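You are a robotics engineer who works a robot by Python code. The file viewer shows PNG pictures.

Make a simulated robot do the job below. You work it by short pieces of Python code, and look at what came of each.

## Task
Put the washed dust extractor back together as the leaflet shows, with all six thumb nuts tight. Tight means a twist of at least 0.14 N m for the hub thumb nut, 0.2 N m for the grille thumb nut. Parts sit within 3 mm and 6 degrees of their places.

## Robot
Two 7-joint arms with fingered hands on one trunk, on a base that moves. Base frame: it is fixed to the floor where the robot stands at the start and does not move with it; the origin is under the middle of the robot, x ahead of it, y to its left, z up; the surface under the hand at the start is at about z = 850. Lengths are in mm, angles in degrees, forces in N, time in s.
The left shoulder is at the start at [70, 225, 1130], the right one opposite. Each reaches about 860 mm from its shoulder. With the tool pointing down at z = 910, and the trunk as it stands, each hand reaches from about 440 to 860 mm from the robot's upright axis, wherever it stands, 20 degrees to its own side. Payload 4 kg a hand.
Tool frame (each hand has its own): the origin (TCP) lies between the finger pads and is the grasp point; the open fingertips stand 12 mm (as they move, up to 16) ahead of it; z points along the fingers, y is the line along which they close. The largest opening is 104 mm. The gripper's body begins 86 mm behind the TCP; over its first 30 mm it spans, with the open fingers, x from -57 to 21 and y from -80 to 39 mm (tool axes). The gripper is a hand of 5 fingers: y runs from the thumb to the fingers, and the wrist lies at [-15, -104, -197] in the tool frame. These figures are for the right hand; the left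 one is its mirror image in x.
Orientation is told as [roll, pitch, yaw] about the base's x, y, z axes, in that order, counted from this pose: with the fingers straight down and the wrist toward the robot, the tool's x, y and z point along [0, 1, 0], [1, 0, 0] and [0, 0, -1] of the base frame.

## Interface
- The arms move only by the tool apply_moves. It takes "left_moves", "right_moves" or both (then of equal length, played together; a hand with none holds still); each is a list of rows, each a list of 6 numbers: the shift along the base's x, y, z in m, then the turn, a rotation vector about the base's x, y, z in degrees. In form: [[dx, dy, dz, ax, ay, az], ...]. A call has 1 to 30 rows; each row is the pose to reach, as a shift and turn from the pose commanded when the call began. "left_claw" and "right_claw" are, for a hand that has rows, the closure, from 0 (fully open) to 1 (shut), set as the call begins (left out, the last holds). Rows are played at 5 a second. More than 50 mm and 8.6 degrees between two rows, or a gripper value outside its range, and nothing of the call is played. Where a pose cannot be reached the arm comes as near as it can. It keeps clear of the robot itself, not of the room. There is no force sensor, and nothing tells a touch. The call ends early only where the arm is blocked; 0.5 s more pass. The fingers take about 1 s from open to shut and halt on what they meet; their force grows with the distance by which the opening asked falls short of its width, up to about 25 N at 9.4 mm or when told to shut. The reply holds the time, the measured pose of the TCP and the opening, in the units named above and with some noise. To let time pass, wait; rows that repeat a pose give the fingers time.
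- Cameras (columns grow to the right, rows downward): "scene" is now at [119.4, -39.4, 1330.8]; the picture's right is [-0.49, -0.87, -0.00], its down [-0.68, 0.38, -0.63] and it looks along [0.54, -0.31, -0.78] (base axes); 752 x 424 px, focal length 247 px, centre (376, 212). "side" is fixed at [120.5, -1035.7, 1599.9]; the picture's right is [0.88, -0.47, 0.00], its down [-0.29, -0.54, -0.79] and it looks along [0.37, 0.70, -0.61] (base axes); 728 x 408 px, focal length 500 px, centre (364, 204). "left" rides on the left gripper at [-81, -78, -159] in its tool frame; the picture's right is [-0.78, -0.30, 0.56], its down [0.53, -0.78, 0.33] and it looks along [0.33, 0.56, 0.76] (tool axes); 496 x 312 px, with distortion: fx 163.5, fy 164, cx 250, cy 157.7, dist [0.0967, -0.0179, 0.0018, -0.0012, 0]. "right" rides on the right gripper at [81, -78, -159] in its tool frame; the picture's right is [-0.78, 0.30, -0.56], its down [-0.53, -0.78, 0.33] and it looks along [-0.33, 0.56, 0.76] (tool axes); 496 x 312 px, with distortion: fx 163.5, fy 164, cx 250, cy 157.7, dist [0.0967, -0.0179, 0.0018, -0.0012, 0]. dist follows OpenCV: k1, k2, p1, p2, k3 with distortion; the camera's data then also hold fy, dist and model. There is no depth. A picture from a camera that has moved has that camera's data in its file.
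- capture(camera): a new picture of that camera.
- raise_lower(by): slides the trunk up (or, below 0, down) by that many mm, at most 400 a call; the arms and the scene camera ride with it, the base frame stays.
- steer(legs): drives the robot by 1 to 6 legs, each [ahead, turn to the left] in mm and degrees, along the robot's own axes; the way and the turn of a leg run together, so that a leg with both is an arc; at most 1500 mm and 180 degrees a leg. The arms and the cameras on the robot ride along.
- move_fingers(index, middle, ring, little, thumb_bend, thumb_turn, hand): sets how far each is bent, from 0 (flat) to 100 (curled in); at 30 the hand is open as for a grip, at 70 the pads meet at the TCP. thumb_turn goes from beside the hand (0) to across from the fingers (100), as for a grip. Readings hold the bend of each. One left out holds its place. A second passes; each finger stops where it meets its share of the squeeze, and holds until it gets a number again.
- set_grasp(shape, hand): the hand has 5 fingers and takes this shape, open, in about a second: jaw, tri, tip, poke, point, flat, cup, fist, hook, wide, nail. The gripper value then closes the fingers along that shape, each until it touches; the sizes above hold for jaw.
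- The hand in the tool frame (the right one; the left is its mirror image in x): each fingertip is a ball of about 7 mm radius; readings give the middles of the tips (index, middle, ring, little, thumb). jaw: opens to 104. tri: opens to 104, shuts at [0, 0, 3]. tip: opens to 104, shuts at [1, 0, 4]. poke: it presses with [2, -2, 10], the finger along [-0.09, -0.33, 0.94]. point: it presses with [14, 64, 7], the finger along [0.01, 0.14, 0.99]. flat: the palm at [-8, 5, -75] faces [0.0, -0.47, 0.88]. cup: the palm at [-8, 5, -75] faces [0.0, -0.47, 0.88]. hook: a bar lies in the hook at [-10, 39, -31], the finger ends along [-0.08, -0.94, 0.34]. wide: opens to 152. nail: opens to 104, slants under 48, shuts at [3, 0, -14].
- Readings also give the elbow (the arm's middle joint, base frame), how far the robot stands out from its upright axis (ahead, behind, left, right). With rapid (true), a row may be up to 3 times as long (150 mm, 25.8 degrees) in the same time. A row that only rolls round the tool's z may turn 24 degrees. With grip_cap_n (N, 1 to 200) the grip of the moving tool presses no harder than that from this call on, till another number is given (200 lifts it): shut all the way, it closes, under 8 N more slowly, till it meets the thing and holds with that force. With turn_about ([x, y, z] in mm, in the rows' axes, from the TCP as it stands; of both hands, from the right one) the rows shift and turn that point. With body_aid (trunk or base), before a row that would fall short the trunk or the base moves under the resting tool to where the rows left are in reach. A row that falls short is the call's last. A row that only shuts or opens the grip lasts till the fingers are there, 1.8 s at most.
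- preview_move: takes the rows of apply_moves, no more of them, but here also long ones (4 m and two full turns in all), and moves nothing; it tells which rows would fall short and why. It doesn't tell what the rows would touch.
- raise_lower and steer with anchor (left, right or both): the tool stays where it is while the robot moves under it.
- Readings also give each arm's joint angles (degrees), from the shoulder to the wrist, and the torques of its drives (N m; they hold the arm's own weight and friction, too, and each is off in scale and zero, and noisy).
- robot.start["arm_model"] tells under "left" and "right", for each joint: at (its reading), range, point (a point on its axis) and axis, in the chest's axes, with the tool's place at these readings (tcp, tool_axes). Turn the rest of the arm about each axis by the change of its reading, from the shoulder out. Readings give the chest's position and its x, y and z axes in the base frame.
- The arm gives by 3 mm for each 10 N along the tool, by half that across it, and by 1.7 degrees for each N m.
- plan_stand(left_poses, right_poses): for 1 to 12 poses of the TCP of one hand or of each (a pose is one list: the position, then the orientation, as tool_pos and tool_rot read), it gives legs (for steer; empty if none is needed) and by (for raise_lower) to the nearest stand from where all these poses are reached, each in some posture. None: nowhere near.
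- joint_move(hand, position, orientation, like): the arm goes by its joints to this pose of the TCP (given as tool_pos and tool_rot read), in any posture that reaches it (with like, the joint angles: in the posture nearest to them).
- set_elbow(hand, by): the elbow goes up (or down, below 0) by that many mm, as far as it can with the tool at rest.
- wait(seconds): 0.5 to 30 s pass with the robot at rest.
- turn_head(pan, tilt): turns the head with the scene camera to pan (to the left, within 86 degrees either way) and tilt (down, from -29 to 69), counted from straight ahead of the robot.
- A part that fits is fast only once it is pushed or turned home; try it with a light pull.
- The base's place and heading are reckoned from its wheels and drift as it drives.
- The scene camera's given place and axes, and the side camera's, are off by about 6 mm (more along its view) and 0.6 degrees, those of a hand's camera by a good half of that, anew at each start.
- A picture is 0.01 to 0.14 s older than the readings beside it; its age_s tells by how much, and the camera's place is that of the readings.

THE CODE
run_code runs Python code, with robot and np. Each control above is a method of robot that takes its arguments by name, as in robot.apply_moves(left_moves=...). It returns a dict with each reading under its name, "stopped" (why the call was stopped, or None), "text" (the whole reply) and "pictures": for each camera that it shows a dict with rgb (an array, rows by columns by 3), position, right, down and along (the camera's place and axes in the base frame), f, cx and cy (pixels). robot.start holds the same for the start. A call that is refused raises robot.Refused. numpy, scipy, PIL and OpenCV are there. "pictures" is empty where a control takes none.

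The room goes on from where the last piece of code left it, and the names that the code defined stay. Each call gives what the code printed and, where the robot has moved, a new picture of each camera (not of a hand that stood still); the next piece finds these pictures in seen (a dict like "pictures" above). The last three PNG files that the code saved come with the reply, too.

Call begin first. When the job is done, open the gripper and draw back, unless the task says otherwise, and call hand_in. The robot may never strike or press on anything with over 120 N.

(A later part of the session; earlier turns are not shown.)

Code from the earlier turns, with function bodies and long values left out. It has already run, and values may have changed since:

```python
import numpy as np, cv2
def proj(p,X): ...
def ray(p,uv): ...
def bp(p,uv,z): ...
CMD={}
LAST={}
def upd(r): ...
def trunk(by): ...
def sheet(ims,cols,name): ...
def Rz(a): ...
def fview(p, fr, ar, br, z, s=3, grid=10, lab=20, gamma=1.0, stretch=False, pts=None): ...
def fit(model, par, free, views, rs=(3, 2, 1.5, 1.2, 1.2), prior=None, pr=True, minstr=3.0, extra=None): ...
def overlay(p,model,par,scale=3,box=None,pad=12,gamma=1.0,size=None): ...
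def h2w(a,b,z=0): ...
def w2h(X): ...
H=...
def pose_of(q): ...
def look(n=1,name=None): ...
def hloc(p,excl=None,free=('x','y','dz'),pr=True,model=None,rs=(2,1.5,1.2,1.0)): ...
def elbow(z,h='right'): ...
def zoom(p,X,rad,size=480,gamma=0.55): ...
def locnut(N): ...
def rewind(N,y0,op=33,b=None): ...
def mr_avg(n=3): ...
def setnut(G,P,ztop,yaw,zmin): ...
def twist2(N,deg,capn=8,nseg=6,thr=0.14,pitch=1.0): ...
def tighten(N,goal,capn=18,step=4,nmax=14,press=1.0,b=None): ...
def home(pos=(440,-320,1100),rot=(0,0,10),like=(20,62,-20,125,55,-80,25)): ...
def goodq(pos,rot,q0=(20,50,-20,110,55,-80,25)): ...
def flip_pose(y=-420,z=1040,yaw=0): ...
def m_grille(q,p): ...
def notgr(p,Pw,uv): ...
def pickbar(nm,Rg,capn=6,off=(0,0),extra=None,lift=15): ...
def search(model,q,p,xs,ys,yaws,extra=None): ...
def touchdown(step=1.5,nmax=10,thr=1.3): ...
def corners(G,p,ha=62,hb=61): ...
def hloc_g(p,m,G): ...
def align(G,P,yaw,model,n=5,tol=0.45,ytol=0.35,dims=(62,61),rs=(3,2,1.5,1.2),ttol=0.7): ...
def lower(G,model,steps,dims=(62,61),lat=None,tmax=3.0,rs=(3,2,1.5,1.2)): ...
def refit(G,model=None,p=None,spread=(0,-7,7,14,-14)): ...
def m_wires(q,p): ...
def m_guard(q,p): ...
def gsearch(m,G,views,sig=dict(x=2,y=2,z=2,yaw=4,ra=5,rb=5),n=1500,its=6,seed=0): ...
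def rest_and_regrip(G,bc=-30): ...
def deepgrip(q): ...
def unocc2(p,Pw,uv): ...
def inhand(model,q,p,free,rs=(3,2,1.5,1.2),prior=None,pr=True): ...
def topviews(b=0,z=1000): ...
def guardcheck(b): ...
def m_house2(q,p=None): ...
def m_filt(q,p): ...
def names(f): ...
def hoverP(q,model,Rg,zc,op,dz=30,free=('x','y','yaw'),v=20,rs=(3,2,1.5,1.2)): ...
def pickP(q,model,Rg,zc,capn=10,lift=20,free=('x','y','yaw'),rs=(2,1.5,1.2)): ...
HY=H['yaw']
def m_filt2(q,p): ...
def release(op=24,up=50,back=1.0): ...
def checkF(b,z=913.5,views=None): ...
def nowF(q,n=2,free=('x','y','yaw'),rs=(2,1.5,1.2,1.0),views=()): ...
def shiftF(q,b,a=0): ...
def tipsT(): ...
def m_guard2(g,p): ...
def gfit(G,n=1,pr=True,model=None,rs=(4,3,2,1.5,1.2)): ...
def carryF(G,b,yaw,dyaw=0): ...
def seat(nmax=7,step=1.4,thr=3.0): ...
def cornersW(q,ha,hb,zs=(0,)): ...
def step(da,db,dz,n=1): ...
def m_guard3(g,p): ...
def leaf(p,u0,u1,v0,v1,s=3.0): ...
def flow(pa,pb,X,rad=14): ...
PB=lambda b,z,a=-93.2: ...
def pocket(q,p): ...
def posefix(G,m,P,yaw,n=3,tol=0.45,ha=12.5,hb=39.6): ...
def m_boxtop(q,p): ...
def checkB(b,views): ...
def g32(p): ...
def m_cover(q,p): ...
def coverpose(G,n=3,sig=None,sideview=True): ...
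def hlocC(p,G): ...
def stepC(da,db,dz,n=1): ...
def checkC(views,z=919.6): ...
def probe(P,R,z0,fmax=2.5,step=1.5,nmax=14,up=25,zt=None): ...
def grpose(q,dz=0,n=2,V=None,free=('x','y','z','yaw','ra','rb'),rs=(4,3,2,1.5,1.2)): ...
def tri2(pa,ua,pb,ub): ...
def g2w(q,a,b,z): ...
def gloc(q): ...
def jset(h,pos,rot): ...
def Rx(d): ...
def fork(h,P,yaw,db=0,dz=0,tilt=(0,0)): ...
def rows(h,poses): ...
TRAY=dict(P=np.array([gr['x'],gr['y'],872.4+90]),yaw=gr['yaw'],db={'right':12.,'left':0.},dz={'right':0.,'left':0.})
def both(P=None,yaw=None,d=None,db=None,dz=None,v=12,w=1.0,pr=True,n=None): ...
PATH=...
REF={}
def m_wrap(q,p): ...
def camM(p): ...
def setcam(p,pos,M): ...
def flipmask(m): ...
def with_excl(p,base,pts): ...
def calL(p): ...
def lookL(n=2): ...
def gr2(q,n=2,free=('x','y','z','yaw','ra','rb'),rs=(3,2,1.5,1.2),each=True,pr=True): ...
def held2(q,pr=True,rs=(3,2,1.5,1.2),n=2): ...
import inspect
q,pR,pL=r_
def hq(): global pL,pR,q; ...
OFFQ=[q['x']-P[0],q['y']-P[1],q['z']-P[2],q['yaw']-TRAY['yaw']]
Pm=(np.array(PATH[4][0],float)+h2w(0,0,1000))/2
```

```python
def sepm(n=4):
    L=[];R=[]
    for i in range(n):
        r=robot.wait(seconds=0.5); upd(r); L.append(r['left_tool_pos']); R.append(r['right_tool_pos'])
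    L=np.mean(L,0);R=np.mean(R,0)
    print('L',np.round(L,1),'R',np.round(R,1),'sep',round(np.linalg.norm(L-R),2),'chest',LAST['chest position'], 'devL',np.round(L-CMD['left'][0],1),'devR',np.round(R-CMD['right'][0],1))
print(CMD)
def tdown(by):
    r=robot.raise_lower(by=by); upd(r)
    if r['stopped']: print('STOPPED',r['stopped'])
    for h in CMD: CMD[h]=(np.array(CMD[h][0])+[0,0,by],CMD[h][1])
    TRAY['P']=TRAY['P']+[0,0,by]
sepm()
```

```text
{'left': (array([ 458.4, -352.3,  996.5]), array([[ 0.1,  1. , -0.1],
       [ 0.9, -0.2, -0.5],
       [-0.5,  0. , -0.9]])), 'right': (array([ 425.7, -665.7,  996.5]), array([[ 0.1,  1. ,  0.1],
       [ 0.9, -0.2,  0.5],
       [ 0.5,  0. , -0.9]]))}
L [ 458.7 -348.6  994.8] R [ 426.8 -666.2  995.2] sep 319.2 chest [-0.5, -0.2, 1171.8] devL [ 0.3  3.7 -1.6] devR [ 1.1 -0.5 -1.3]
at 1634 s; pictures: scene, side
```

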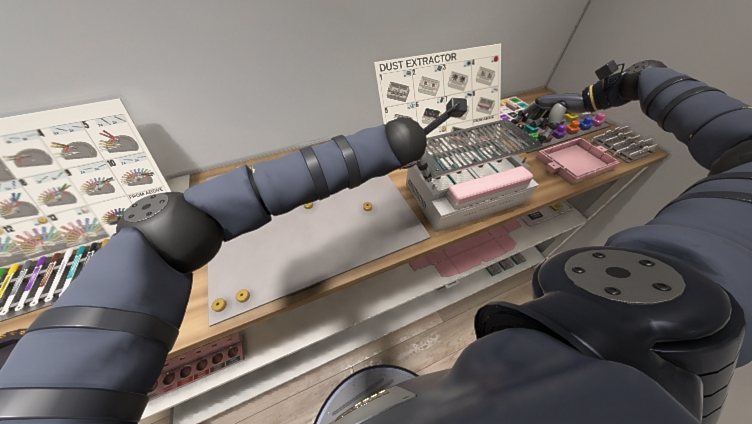

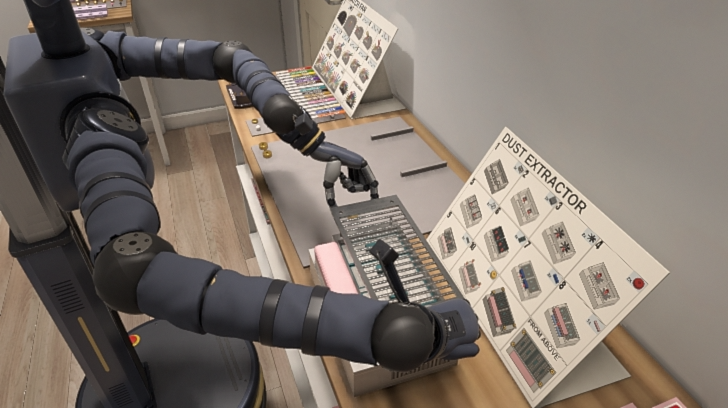

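```python
tdown(-3); print(LAST['clock']); sepm(3); hq()
```

```text
1635.2
L [ 458.9 -349.3  993. ] R [ 425.6 -666.5  991.8] sep 318.95 chest [-0.5, -0.7, 1169.6] devL [ 0.5  3.  -0.5] devR [-0.1 -0.8 -1.7]
grille [450.53, -510.04, 1004.48, -8.98, -0.65, 0.79] res 0.30 n 282 
     tips R [[46.4, -157.3, -12.3], [-45.4, -158.9, -13.7]] L [[21.5, 158.1, -7.9], [-56.0, 158.6, -8.9]]
off [ 1.1  0.1  7.5 -0.1]
at 1637 s; pictures: scene, side
```

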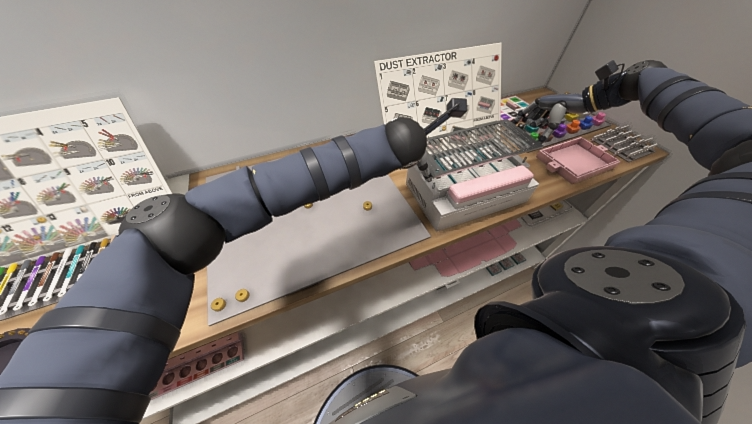

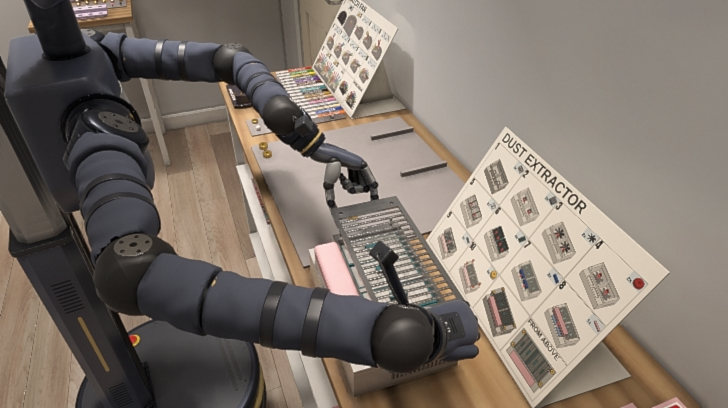

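```python
tdown(-10); tdown(-9); tdown(-8); print(LAST['clock']); sepm(2); hq()
print(w2h([q['x'],q['y'],q['z']]))
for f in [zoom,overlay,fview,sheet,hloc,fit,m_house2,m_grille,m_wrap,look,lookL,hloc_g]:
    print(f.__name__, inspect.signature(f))
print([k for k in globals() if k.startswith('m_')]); print(H)
```

```text
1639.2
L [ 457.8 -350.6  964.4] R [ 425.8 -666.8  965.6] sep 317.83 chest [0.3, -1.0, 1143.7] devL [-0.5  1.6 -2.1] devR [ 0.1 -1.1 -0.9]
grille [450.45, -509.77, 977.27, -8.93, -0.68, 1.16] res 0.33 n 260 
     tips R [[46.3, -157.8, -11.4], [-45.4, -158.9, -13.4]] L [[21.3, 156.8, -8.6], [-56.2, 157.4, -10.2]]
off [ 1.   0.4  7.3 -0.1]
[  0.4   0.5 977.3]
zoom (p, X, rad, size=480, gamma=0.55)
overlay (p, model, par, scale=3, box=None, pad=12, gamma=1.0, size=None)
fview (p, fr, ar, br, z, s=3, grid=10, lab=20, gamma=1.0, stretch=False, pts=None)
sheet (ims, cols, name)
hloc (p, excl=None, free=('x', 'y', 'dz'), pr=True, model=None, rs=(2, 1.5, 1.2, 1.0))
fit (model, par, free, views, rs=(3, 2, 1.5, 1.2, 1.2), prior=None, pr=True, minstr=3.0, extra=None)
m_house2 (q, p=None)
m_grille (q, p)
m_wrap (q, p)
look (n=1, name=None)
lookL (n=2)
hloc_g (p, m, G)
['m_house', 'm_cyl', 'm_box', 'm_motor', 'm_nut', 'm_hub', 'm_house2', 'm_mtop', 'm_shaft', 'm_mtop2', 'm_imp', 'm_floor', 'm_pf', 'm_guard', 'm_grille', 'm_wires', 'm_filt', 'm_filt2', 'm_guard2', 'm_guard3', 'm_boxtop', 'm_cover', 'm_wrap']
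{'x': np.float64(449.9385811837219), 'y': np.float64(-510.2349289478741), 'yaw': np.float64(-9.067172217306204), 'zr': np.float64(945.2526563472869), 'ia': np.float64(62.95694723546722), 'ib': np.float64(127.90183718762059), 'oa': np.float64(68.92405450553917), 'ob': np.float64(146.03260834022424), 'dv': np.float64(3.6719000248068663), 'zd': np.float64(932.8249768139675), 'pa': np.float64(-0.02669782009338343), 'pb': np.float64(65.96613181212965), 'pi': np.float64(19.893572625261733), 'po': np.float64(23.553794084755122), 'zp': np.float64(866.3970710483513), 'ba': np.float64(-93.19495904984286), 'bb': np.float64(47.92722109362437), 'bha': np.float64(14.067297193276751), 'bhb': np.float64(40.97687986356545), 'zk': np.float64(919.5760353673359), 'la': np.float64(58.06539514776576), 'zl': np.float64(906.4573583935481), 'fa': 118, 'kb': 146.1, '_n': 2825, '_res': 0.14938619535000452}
at 1640 s; pictures: scene, right, left, side
```

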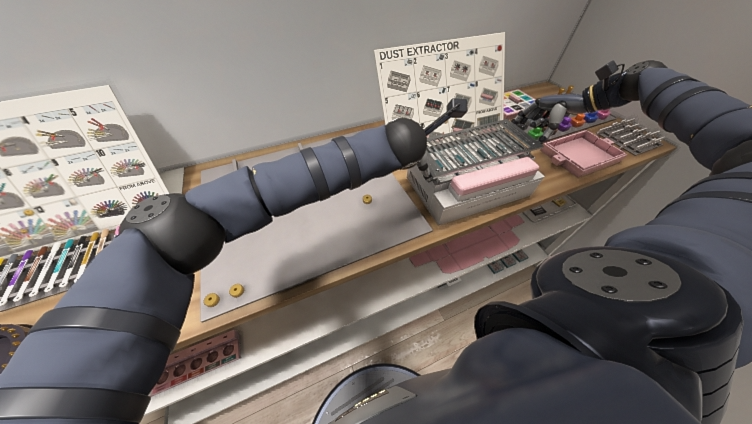

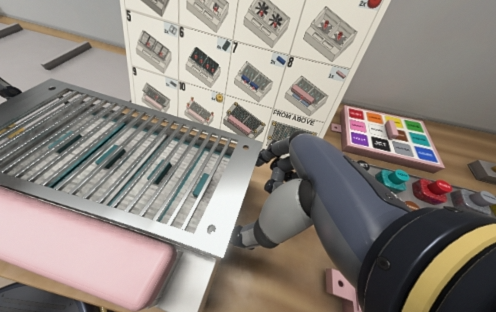

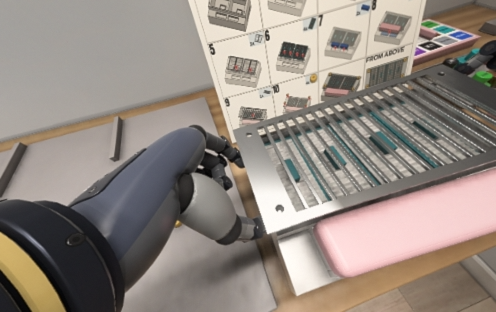

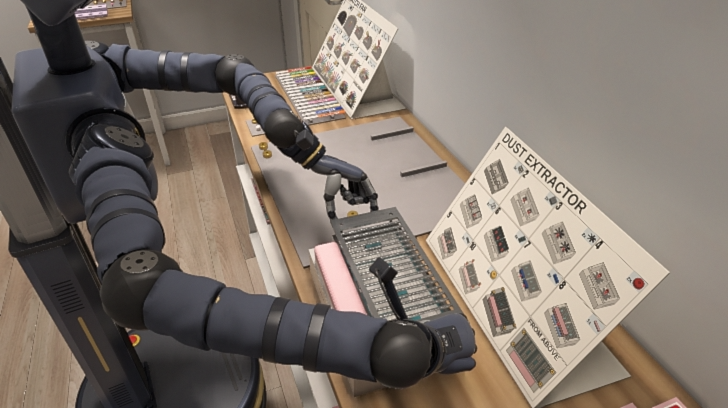

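```python
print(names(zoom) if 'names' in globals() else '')
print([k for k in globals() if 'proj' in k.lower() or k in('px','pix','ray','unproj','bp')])
print(list(pR.keys()))
print(np.round(w2h(pR['position']),1), np.round(w2h(pL['position']),1))
print(REF.keys())
```

```text
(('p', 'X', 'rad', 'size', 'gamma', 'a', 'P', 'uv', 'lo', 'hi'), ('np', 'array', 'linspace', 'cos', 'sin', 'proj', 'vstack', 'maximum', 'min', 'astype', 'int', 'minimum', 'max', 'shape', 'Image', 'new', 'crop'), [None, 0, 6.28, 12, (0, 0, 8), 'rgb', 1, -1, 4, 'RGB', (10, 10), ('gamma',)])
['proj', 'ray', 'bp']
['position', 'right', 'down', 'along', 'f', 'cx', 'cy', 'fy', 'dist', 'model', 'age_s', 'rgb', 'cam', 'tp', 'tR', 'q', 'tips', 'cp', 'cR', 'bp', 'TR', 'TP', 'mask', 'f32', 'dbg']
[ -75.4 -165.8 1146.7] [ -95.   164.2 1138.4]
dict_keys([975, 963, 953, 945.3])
at 1640 s; pictures: none, as the robot has not moved
```

```python
from PIL import Image, ImageDraw
import cv2
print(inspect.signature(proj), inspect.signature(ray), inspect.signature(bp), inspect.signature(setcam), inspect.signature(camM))
def circ(Xc,r,n=40):
    a=np.linspace(0,2*np.pi,n); return np.array(Xc)+np.c_[r*np.cos(a),r*np.sin(a),0*a]
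def czoom(p,X,half=10,s=20,curves=(),gamma=0.8):
    uv=proj(p,np.array([X]))[0]
    u0,v0=int(round(uv[0]))-half,int(round(uv[1]))-half
    im=p['f32'] if 'f32' in p else p['rgb'].astype(np.float32)
    M=np.array([[1/s,0,u0-0.5+0.5/s],[0,1/s,v0-0.5+0.5/s]])
    o=cv2.warpAffine(im,M,((2*half+1)*s,)*2,flags=cv2.INTER_CUBIC|cv2.WARP_INVERSE_MAP)
    o=np.clip(o,0,255); lo,hi=np.percentile(o,[0.5,99.5]); o=(np.clip((o-lo)/(hi-lo),0,1)**gamma*255).astype(np.uint8)
    I=Image.fromarray(o); d=ImageDraw.Draw(I)
    for P_,col in curves:
        w=(proj(p,P_)-[u0-0.5,v0-0.5])*s
        for x,y in w: d.ellipse([x-1,y-1,x+1,y+1],fill=col)
    return I
def gW(q,a,b,z):
    Rg=pose_of(q)
    return Rg
print(pose_of(q))
ims=[]
for p,b in((pR,-137),(pL,137)):
    for a in(-52,52):
        X=h2w(a,b,961.9)
        ims.append(czoom(p,X,curves=[(circ(X,2.85),'red')]))
for k,b in((0,-137),(1,137)):
    for a in(-52,52):
        X=h2w(a,b,961.9); p=REF[975][k]
        ims.append(czoom(p,X,curves=[(circ(X,2.85),'red')]))
sheet(ims,4,'a.png')
```

```text
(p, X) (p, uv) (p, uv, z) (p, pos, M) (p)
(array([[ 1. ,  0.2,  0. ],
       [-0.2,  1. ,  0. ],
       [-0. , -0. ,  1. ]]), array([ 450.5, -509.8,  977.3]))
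at 1640 s; pictures: a.png
```

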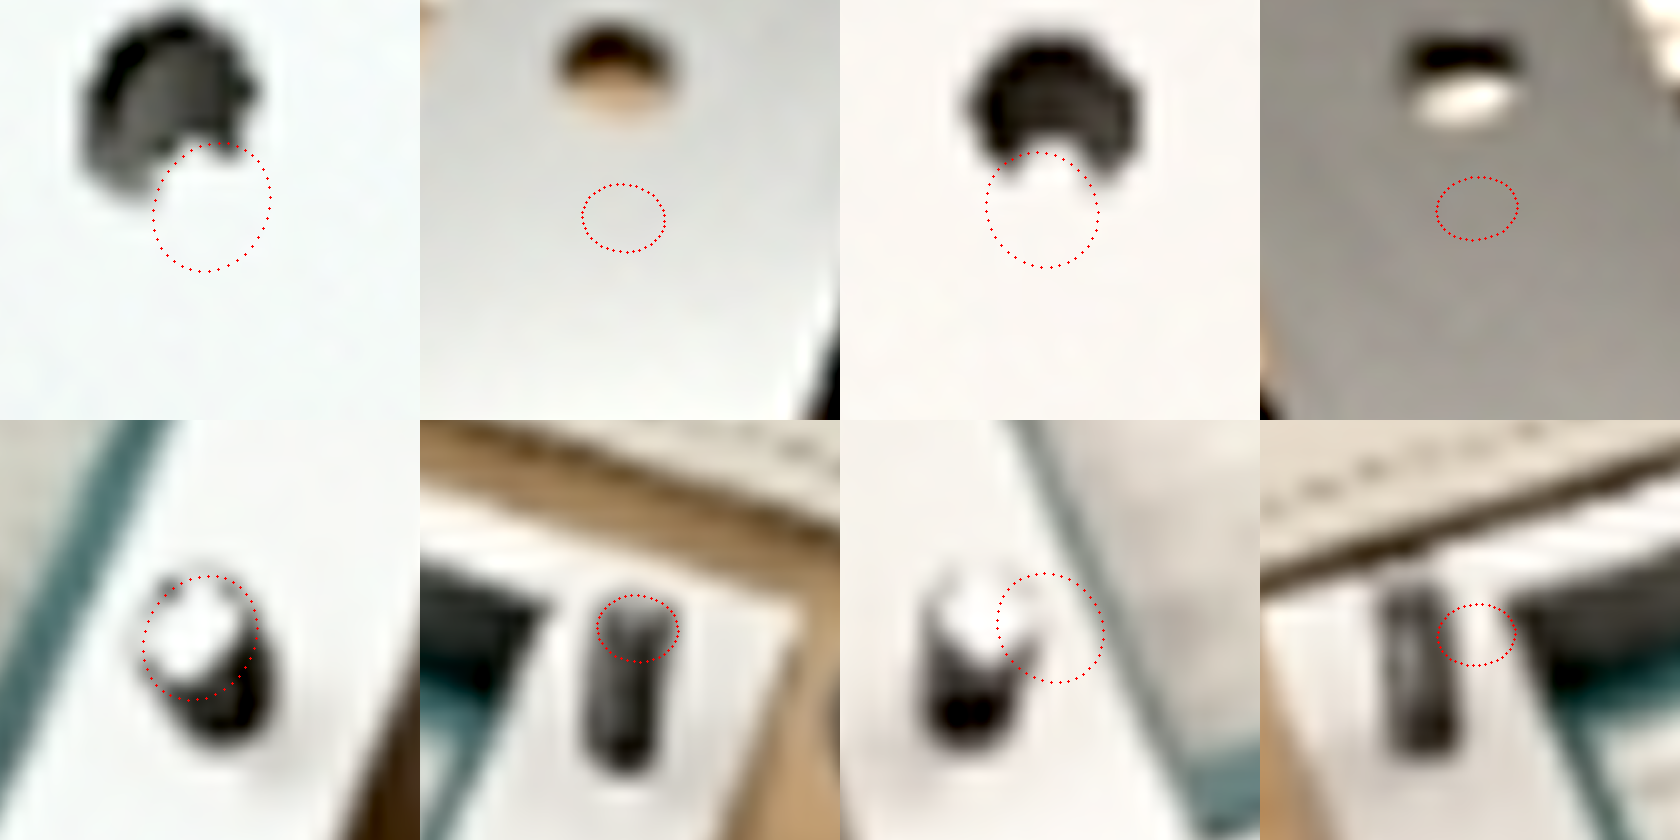

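```python
def holes(q):
    Rg,t=pose_of(q)
    return {(a,b):w2h(t+Rg@np.array([a,b,-4.65])) for a in(-52,52) for b in(-137,137)}
def ph(q):
    for k,v in holes(q).items(): print(k,np.round(v-[k[0],k[1],961.9],2),end=' ')
    print()
ph(q)
qR=fit(m_grille,q,('x','y','z','yaw','ra','rb'),[pR],rs=(2,1.5,1.2),pr=False); ph(qR); print(qR['_res'],qR['_n'])
qL=fit(m_grille,q,('x','y','z','yaw','ra','rb'),[pL],rs=(2,1.5,1.2),pr=False); ph(qL); print(qL['_res'],qL['_n'])
sheet([overlay(pR,m_grille,qR,scale=3),overlay(pL,m_grille,qL,scale=3)],2,'a.png')
```

```text
(-52, -137) [ 0.7  0.4 13.4] (-52, 137) [ 0.   0.4 10.1] (52, -137) [ 0.7  0.6 11.3] (52, 137) [-0.   0.6  8. ] 
Traceback (most recent call last):
  File "code226", line 8, in <module>
    qR=fit(m_grille,q,('x','y','z','yaw','ra','rb'),[pR],rs=(2,1.5,1.2),pr=False); ph(qR); print(qR['_res'],qR['_n'])
  File "code83", line 6, in m_grille
    for sb in(1,-1): s+=circ(sa*q['sa'],sb*q['sb'],q['rh'],0,10)
                        ~~~~^^^^^^^^^^^^^^^^^^^^^^^^^^^^^^^^^^^^
TypeError: circ() takes from 2 to 3 positional arguments but 5 were given
at 1640 s; pictures: none, as the robot has not moved
```

```python
circ3=circ
import gc,types,dis,linecache
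old=[o for o in gc.get_objects() if isinstance(o,types.FunctionType) and o.__name__=='circ']
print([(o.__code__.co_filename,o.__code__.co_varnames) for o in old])
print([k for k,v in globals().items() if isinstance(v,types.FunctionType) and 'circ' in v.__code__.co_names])
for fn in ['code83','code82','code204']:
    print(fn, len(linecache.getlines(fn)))
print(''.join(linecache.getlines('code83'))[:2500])
```

```text
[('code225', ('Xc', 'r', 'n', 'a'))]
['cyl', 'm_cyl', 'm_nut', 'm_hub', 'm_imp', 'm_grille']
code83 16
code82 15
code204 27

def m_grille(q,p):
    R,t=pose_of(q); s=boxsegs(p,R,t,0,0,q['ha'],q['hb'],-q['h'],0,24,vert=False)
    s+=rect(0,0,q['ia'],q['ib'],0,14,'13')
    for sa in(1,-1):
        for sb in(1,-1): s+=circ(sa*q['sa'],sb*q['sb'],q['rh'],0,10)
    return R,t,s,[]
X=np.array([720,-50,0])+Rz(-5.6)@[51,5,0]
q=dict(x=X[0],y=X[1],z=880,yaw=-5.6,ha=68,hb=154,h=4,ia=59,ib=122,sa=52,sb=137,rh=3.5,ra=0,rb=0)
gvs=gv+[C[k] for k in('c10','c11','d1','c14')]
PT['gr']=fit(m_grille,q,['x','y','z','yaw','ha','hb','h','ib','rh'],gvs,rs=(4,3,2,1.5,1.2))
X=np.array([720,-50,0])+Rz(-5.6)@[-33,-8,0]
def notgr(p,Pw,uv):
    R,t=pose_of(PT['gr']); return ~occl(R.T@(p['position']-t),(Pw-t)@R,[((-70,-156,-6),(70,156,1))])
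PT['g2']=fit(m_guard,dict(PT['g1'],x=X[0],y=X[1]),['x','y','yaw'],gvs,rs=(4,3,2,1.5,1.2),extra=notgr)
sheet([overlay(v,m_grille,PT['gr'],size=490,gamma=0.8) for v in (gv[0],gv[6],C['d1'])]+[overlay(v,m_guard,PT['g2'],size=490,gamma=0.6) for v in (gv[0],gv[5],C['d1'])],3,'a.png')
at 1640 s; pictures: none, as the robot has not moved
```

```python
import re
def src(name,last=True):
    out=[]
    for i in range(0,400):
        L=linecache.getlines(f'code{i}')
        for j,l in enumerate(L):
            if re.match(rf'def {name}\(',l):
                k=j+1
                while k<len(L) and (L[k].startswith((' ','\t')) ): k+=1
                out.append((i,''.join(L[j:k])))
    return out
for i,s in src('circ'): print(i,s)
s=[s for i,s in src('circ') if i<220][-1]; exec(s)
print(circ(0,0,3,0,4))
for n in ['both','fork','held2','look','lookL','hloc','fit']: print(src(n)[-1][1])
```

```text
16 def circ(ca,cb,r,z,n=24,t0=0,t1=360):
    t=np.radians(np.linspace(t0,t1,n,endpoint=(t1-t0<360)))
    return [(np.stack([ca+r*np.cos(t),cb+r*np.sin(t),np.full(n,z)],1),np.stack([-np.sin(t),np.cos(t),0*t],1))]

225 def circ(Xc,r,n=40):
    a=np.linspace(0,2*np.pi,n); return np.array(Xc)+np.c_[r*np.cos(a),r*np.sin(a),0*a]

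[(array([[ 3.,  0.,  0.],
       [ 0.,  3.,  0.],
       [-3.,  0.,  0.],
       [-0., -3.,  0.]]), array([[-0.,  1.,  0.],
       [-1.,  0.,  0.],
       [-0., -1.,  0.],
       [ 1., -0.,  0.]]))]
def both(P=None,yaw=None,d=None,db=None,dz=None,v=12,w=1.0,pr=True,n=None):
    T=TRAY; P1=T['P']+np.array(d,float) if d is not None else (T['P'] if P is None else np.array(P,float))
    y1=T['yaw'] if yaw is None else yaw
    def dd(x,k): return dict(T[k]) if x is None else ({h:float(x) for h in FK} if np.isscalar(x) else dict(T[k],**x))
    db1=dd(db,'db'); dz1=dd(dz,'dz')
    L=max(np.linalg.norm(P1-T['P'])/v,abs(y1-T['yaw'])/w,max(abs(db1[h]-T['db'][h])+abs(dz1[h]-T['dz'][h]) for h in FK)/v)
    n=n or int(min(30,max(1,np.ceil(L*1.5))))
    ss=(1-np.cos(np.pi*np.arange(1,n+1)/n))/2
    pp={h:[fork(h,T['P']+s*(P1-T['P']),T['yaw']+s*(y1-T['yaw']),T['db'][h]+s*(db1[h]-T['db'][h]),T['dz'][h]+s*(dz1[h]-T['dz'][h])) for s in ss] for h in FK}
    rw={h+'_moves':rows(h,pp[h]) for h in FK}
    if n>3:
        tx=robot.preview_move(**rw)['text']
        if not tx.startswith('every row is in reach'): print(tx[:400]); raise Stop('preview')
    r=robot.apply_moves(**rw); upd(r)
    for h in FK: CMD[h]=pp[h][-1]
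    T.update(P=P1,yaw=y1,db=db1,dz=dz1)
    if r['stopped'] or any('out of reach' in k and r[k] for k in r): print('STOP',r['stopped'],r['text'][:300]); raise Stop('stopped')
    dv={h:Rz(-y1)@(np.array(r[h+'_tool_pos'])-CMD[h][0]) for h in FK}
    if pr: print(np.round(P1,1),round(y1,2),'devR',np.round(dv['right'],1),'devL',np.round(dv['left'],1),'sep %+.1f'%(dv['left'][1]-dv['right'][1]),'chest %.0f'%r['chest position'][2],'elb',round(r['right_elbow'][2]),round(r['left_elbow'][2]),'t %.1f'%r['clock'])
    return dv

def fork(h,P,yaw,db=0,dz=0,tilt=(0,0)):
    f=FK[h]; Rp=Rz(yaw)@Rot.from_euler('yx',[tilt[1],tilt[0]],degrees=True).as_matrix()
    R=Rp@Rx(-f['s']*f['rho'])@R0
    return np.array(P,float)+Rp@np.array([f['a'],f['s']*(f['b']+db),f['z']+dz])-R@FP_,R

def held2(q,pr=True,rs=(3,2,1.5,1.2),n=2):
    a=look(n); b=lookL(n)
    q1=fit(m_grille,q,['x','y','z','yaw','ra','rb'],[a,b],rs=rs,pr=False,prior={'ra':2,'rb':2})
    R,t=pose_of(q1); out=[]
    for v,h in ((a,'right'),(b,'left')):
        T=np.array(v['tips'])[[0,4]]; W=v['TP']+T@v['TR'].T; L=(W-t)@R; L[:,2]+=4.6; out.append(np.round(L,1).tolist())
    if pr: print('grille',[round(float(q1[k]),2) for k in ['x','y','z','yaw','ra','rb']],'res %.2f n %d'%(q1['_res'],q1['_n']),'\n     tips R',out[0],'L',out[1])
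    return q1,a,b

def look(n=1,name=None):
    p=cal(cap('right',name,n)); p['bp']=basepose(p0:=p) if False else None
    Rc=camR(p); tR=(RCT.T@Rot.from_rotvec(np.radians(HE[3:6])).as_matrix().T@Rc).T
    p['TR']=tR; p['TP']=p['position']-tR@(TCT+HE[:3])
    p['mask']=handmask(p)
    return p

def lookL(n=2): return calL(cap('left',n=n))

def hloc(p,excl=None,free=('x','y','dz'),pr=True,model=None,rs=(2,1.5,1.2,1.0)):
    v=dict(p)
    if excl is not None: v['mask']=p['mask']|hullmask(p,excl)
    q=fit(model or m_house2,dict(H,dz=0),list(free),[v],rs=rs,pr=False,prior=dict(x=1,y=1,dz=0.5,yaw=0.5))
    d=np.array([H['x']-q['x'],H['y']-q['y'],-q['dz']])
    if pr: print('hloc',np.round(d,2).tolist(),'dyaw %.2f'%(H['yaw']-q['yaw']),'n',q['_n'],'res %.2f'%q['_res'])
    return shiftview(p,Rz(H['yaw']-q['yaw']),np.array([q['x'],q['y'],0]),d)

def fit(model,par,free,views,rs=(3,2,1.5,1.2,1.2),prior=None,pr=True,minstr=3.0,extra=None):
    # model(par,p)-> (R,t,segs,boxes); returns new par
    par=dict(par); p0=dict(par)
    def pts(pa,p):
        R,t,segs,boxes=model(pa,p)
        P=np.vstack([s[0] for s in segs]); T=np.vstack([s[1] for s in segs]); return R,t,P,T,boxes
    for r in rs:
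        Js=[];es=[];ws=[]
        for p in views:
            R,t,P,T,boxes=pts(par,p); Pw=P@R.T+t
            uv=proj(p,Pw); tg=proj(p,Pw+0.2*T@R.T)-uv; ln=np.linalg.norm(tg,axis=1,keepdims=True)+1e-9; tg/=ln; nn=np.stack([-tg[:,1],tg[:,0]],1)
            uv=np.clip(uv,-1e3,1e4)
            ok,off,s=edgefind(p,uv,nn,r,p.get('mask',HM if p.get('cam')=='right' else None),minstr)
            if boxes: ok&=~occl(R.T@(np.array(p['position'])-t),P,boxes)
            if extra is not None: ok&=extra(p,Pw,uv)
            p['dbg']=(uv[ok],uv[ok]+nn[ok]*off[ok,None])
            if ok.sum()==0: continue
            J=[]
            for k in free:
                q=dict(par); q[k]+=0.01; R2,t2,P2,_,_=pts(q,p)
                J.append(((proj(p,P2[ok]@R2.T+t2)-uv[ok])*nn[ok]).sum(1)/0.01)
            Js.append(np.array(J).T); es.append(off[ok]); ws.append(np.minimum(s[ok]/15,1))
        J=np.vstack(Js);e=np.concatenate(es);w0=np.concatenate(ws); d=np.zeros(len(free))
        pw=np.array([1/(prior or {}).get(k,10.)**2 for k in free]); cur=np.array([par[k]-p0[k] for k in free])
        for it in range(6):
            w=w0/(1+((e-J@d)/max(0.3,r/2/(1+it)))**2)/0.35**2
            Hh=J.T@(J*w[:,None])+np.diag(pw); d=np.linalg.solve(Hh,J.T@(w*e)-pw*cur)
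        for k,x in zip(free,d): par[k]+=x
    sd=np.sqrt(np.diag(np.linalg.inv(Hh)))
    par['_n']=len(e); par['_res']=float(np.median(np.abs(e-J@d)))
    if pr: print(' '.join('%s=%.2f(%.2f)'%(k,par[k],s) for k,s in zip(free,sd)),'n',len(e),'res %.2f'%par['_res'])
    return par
at 1640 s; pictures: none, as the robot has not moved
```

```python
F6=('x','y','z','yaw','ra','rb')
qR=fit(m_grille,q,F6,[pR],rs=(2,1.5,1.2),pr=False); ph(qR); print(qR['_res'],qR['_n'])
qL=fit(m_grille,q,F6,[pL],rs=(2,1.5,1.2),pr=False); ph(qL); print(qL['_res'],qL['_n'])
sheet([overlay(pR,m_grille,qR,size=850),overlay(pL,m_grille,qL,size=850)],2,'a.png')
for n in ['m_wrap','m_house2','m_cover','setcam','camM','shiftview','hullmask','pose_of']: print(src(n)[-1][1])
```

```text
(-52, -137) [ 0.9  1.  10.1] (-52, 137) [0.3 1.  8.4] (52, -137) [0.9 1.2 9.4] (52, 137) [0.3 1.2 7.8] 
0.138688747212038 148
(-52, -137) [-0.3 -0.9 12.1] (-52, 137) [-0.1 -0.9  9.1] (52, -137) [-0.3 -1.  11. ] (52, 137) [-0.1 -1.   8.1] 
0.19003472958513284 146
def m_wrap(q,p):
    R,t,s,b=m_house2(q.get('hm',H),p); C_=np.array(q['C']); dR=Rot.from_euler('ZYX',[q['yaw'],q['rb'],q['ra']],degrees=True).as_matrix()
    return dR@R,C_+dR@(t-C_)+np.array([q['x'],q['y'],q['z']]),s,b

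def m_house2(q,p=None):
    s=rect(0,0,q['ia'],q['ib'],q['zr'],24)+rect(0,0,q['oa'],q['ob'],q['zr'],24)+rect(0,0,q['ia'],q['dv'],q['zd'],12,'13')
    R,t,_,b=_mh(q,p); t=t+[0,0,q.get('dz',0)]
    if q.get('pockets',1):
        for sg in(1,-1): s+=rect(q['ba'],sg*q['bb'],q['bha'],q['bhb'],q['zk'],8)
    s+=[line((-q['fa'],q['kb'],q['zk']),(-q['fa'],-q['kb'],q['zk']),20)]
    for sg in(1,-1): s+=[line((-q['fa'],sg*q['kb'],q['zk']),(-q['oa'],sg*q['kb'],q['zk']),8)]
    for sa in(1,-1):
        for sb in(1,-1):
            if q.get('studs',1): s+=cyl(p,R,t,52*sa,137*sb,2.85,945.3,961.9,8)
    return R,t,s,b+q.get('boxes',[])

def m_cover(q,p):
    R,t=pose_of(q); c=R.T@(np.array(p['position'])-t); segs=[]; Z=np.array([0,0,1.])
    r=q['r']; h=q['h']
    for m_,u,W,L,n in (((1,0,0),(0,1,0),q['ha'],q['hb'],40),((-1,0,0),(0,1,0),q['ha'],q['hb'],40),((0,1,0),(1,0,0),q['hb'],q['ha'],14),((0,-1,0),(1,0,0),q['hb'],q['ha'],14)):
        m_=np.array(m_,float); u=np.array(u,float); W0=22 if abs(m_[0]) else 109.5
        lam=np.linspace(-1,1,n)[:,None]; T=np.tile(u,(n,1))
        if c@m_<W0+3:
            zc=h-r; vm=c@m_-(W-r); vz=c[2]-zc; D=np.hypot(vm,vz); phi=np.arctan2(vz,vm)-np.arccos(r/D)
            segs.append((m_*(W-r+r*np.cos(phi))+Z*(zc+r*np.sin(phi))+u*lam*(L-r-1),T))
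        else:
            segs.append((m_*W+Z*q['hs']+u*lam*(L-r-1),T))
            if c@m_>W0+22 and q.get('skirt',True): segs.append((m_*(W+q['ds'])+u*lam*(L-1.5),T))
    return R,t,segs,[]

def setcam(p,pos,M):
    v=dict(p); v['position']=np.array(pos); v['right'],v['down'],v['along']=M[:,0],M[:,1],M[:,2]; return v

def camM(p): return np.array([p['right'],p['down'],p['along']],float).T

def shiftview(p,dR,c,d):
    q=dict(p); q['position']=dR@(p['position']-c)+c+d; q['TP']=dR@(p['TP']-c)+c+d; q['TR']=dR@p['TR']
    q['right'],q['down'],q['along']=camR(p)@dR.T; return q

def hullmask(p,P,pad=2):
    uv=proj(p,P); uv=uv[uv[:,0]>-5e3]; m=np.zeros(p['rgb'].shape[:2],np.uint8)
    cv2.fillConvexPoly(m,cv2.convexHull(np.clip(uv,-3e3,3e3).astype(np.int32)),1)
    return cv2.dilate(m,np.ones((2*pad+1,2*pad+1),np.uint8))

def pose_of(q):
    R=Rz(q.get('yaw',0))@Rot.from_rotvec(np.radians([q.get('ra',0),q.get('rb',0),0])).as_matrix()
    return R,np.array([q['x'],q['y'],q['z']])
at 1640 s; pictures: a.png
```

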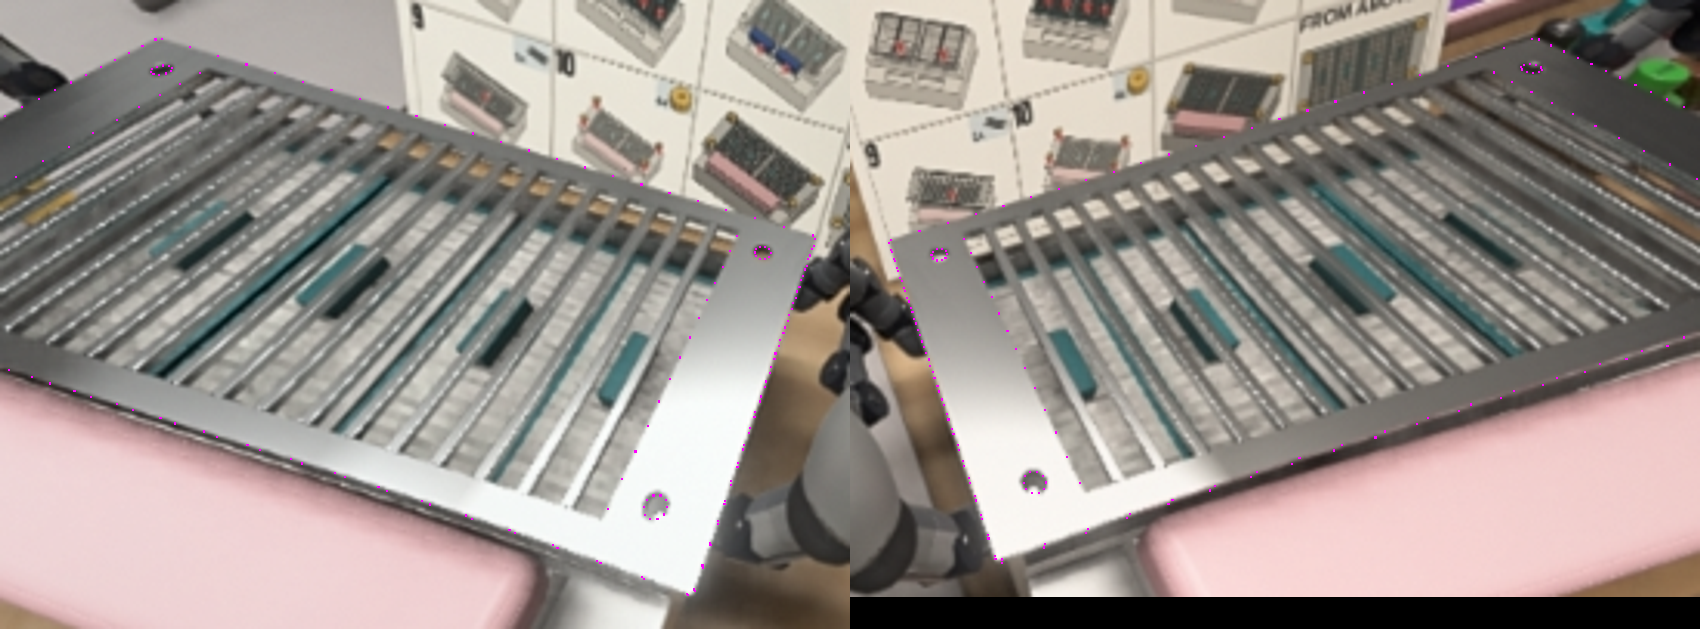

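```python
def hv(n=4):
    global q,pR,pL,qR,qL
    P=TRAY['P']
    q0=dict(q,x=P[0]+OFFQ[0],y=P[1]+OFFQ[1],z=P[2]+OFFQ[2],yaw=TRAY['yaw']+OFFQ[3])
    q,pR,pL=held2(q0,n=n)
    OFFQ[:]=[q['x']-P[0],q['y']-P[1],q['z']-P[2],q['yaw']-TRAY['yaw']]
    qR=fit(m_grille,q,F6,[pR],rs=(2,1.5,1.2),pr=False); qL=fit(m_grille,q,F6,[pL],rs=(2,1.5,1.2),pr=False)
    ph(qR); ph(qL)
    ims=[]
    for p,qq,b in((pR,qR,-137),(pL,qL,137)):
        Rg,t=pose_of(qq)
        for a in(-52,52):
            X=t+Rg@[a,b,0]; Xb=t+Rg@[a,b,-4.65]; S=np.array([Xb[0],Xb[1],961.9])
            ims.append(czoom(p,Xb,half=7,s=28,curves=[(circ3(X,3.4),'lime'),(circ3(Xb,3.4),'cyan'),(circ3(S,2.2),'red'),(np.array([S+Rz(HY)@[i,0,0] for i in (0,0.5,1)]),'blue'),(np.array([S+Rz(HY)@[0,i,0] for i in (0.5,1)]),'magenta')]))
    for p,qq,b in((pR,qR,-137),(pL,qL,137)):
        Rg,t=pose_of(qq)
        for a in(-52,52): ims.append(czoom(p,t+Rg@[a,b,-4.65],half=7,s=28))
    sheet(ims,4,'a.png')
tdown(-5); sepm(1); hv()
```

```text
L [ 458.1 -350.   960.8] R [ 426.1 -667.1  959.5] sep 318.71 chest [0.0, -0.5, 1138.8] devL [-0.3  2.3 -0.7] devR [ 0.4 -1.4 -2. ]
grille [450.68, -510.07, 972.82, -8.88, -0.53, 1.41] res 0.38 n 257 
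     tips R [[46.4, -157.2, -11.9], [-45.4, -158.2, -14.3]] L [[21.4, 157.5, -8.5], [-56.1, 158.2, -10.4]]
(-52, -137) [1.3 1.4 4.8] (-52, 137) [0.6 1.4 3.8] (52, -137) [1.3 1.6 4.1] (52, 137) [0.6 1.6 3.1] 
(-52, -137) [-0.4 -0.4  7.4] (-52, 137) [ 0.  -0.4  5.3] (52, -137) [-0.4 -0.6  6.3] (52, 137) [ 0.  -0.6  4.2]
at 1641 s; pictures: scene, right, left, side, a.png
```

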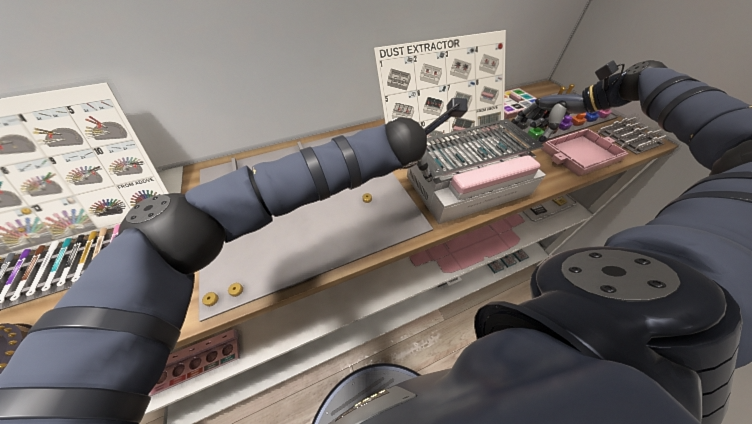

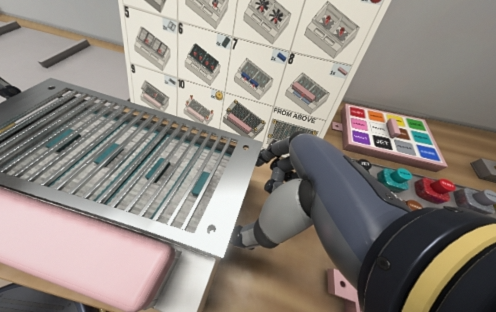

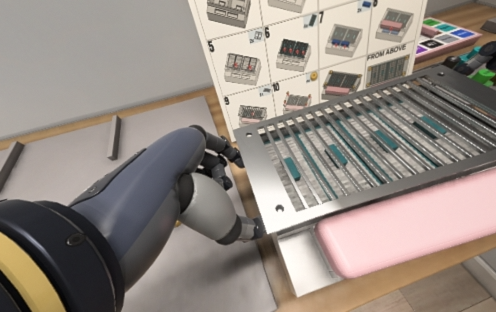

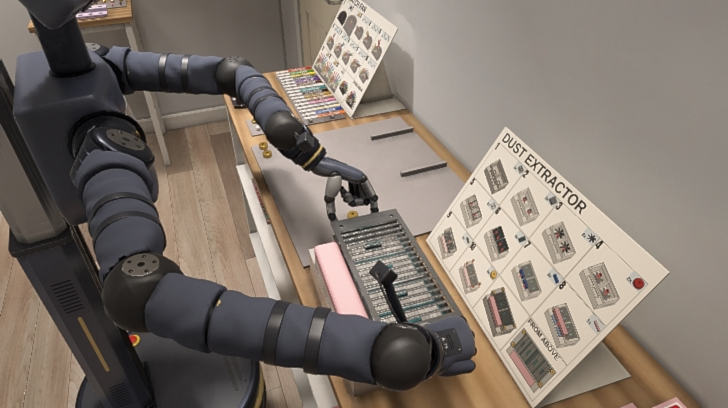

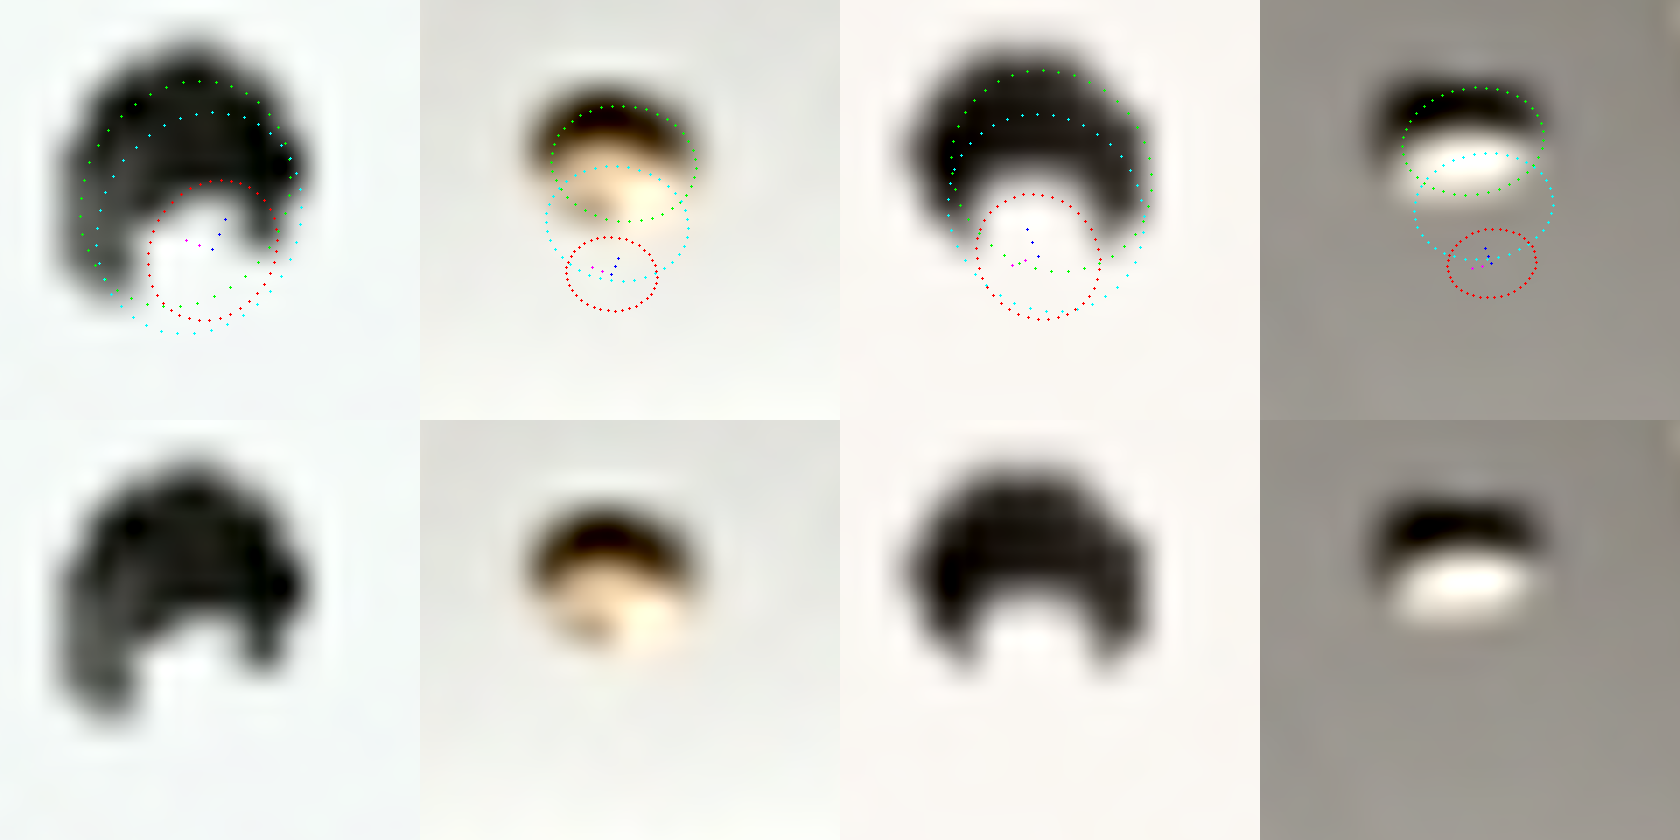

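```python
from scipy.optimize import least_squares
from scipy.ndimage import gaussian_filter
def czoom(p,X,half=10,s=20,curves=(),gamma=0.8,img=None):
    uv=proj(p,np.array([X]))[0]
    u0,v0=int(uv[0])-half,int(uv[1])-half
    im=img if img is not None else (p['f32'] if 'f32' in p else p['rgb'].astype(np.float32))
    M=np.array([[1/s,0,u0-0.5+0.5/s],[0,1/s,v0-0.5+0.5/s]])
    o=cv2.warpAffine(im,M,((2*half+1)*s,)*2,flags=cv2.INTER_CUBIC|cv2.WARP_INVERSE_MAP)
    o=np.clip(o,0,255); lo,hi=np.percentile(o,[0.5,99.5]); o=(np.clip((o-lo)/(hi-lo),0,1)**gamma*255).astype(np.uint8)
    I=Image.fromarray(o); d=ImageDraw.Draw(I)
    for P_,col in curves:
        w=(proj(p,P_)-[u0,v0])*s
        for x,y in w: d.ellipse([x-1,y-1,x+1,y+1],fill=col)
    return I
def holefit(p,qq,a,b,zs=961.9,rs=2.1,show=None):
    Rg,t=pose_of(qq); X=t+Rg@[a,b,0]; uv=proj(p,np.array([X]))[0]
    hf=7; u0,v0=int(uv[0])-hf,int(uv[1])-hf; S=6; n=2*hf+1
    im=p['rgb'].astype(float).mean(2)[v0:v0+n,u0:u0+n]
    g=(np.arange(n*S)+0.5)/S; U,V=np.meshgrid(g+u0,g+v0)
    def aff(Xc):
        c=proj(p,np.array([Xc,Xc+Rz(HY)@[1,0,0],Xc+Rz(HY)@[0,1,0]])); A=np.linalg.inv(np.array([c[1]-c[0],c[2]-c[0]]).T)
        return A[0,0]*(U-c[0,0])+A[0,1]*(V-c[0,1]),A[1,0]*(U-c[0,0])+A[1,1]*(V-c[0,1])
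    A1,B1=aff(X); Xb=t+Rg@[a,b,-4.65]; A2,B2=aff(np.array([Xb[0],Xb[1],zs]))
    def ren(x):
        ho=np.clip((3.4-np.hypot(A1-x[0],B1-x[1]))*S+0.5,0,1); su=np.clip((rs-np.hypot(A2-x[0]-x[2],B2-x[1]-x[3]))*S+0.5,0,1)
        L=[np.ones_like(ho),ho*(1-su),ho*su,(1-ho)*A1,(1-ho)*B1]
        out=[]
        for l in L:
            l=gaussian_filter(l,abs(x[4])*S,mode='nearest').reshape(n,S,n,S).mean((1,3)); l=l+x[5]*(l-gaussian_filter(l,1.0,mode='nearest')); out.append(l.ravel())
        M=np.array(out).T; c=np.linalg.lstsq(np.vstack([M,[0,0,0.7,0,0]]),np.r_[im.ravel(),0],rcond=None)[0]
        return M@c,c
    best=None
    for s0 in((0,0),(-1,0),(1,0)):
        r=least_squares(lambda x:ren(x)[0]-im.ravel(),[0,0,s0[0],s0[1],0.4,0.4],diff_step=None,x_scale=[1,1,1,1,.3,.3])
        if best is None or r.cost<best.cost: best=r
    x=best.x; m,c=ren(x)
    print((a,b),'hole off',np.round(x[:2],2),'STUD rel hole (a,b)',np.round(x[2:4],2),'blur',np.round(x[4:],2),'col',np.round(c[:3]),'rms %.1f'%np.sqrt(2*best.cost/n/n))
    if show is not None: show+= [Image.fromarray(np.clip((z.reshape(n,n)-100)*1.6,0,255).astype(np.uint8)).resize((300,300),Image.BICUBIC).convert('RGB') for z in(im,m)]
    return x[2:4]
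ims=[]
for rs_ in (2.1,2.4):
    sR=holefit(pR,qR,-52,-137,rs=rs_,show=ims); sL=holefit(pL,qL,-52,137,rs=rs_,show=ims)
sheet(ims,4,'a.png')
```

```text
(-52, -137) hole off [-0.1 -0.4] STUD rel hole (a,b) [0.1 0.9] blur [ 0.6 -1.2] col [ 235. -189.   14.] rms 11.4
(-52, 137) hole off [-0.2  0.4] STUD rel hole (a,b) [ 1.2 -1.2] blur [-0.  -1.1] col [ 239. -250.   25.] rms 11.7
(-52, -137) hole off [-0.2 -0.5] STUD rel hole (a,b) [0.3 1. ] blur [ 0.6 -1.3] col [ 236. -223.    1.] rms 11.6
(-52, 137) hole off [-0.5  0.5] STUD rel hole (a,b) [ 1.5 -1.3] blur [ 0.5 -1.1] col [ 240. -314.   19.] rms 12.0
at 1641 s; pictures: a.png
```

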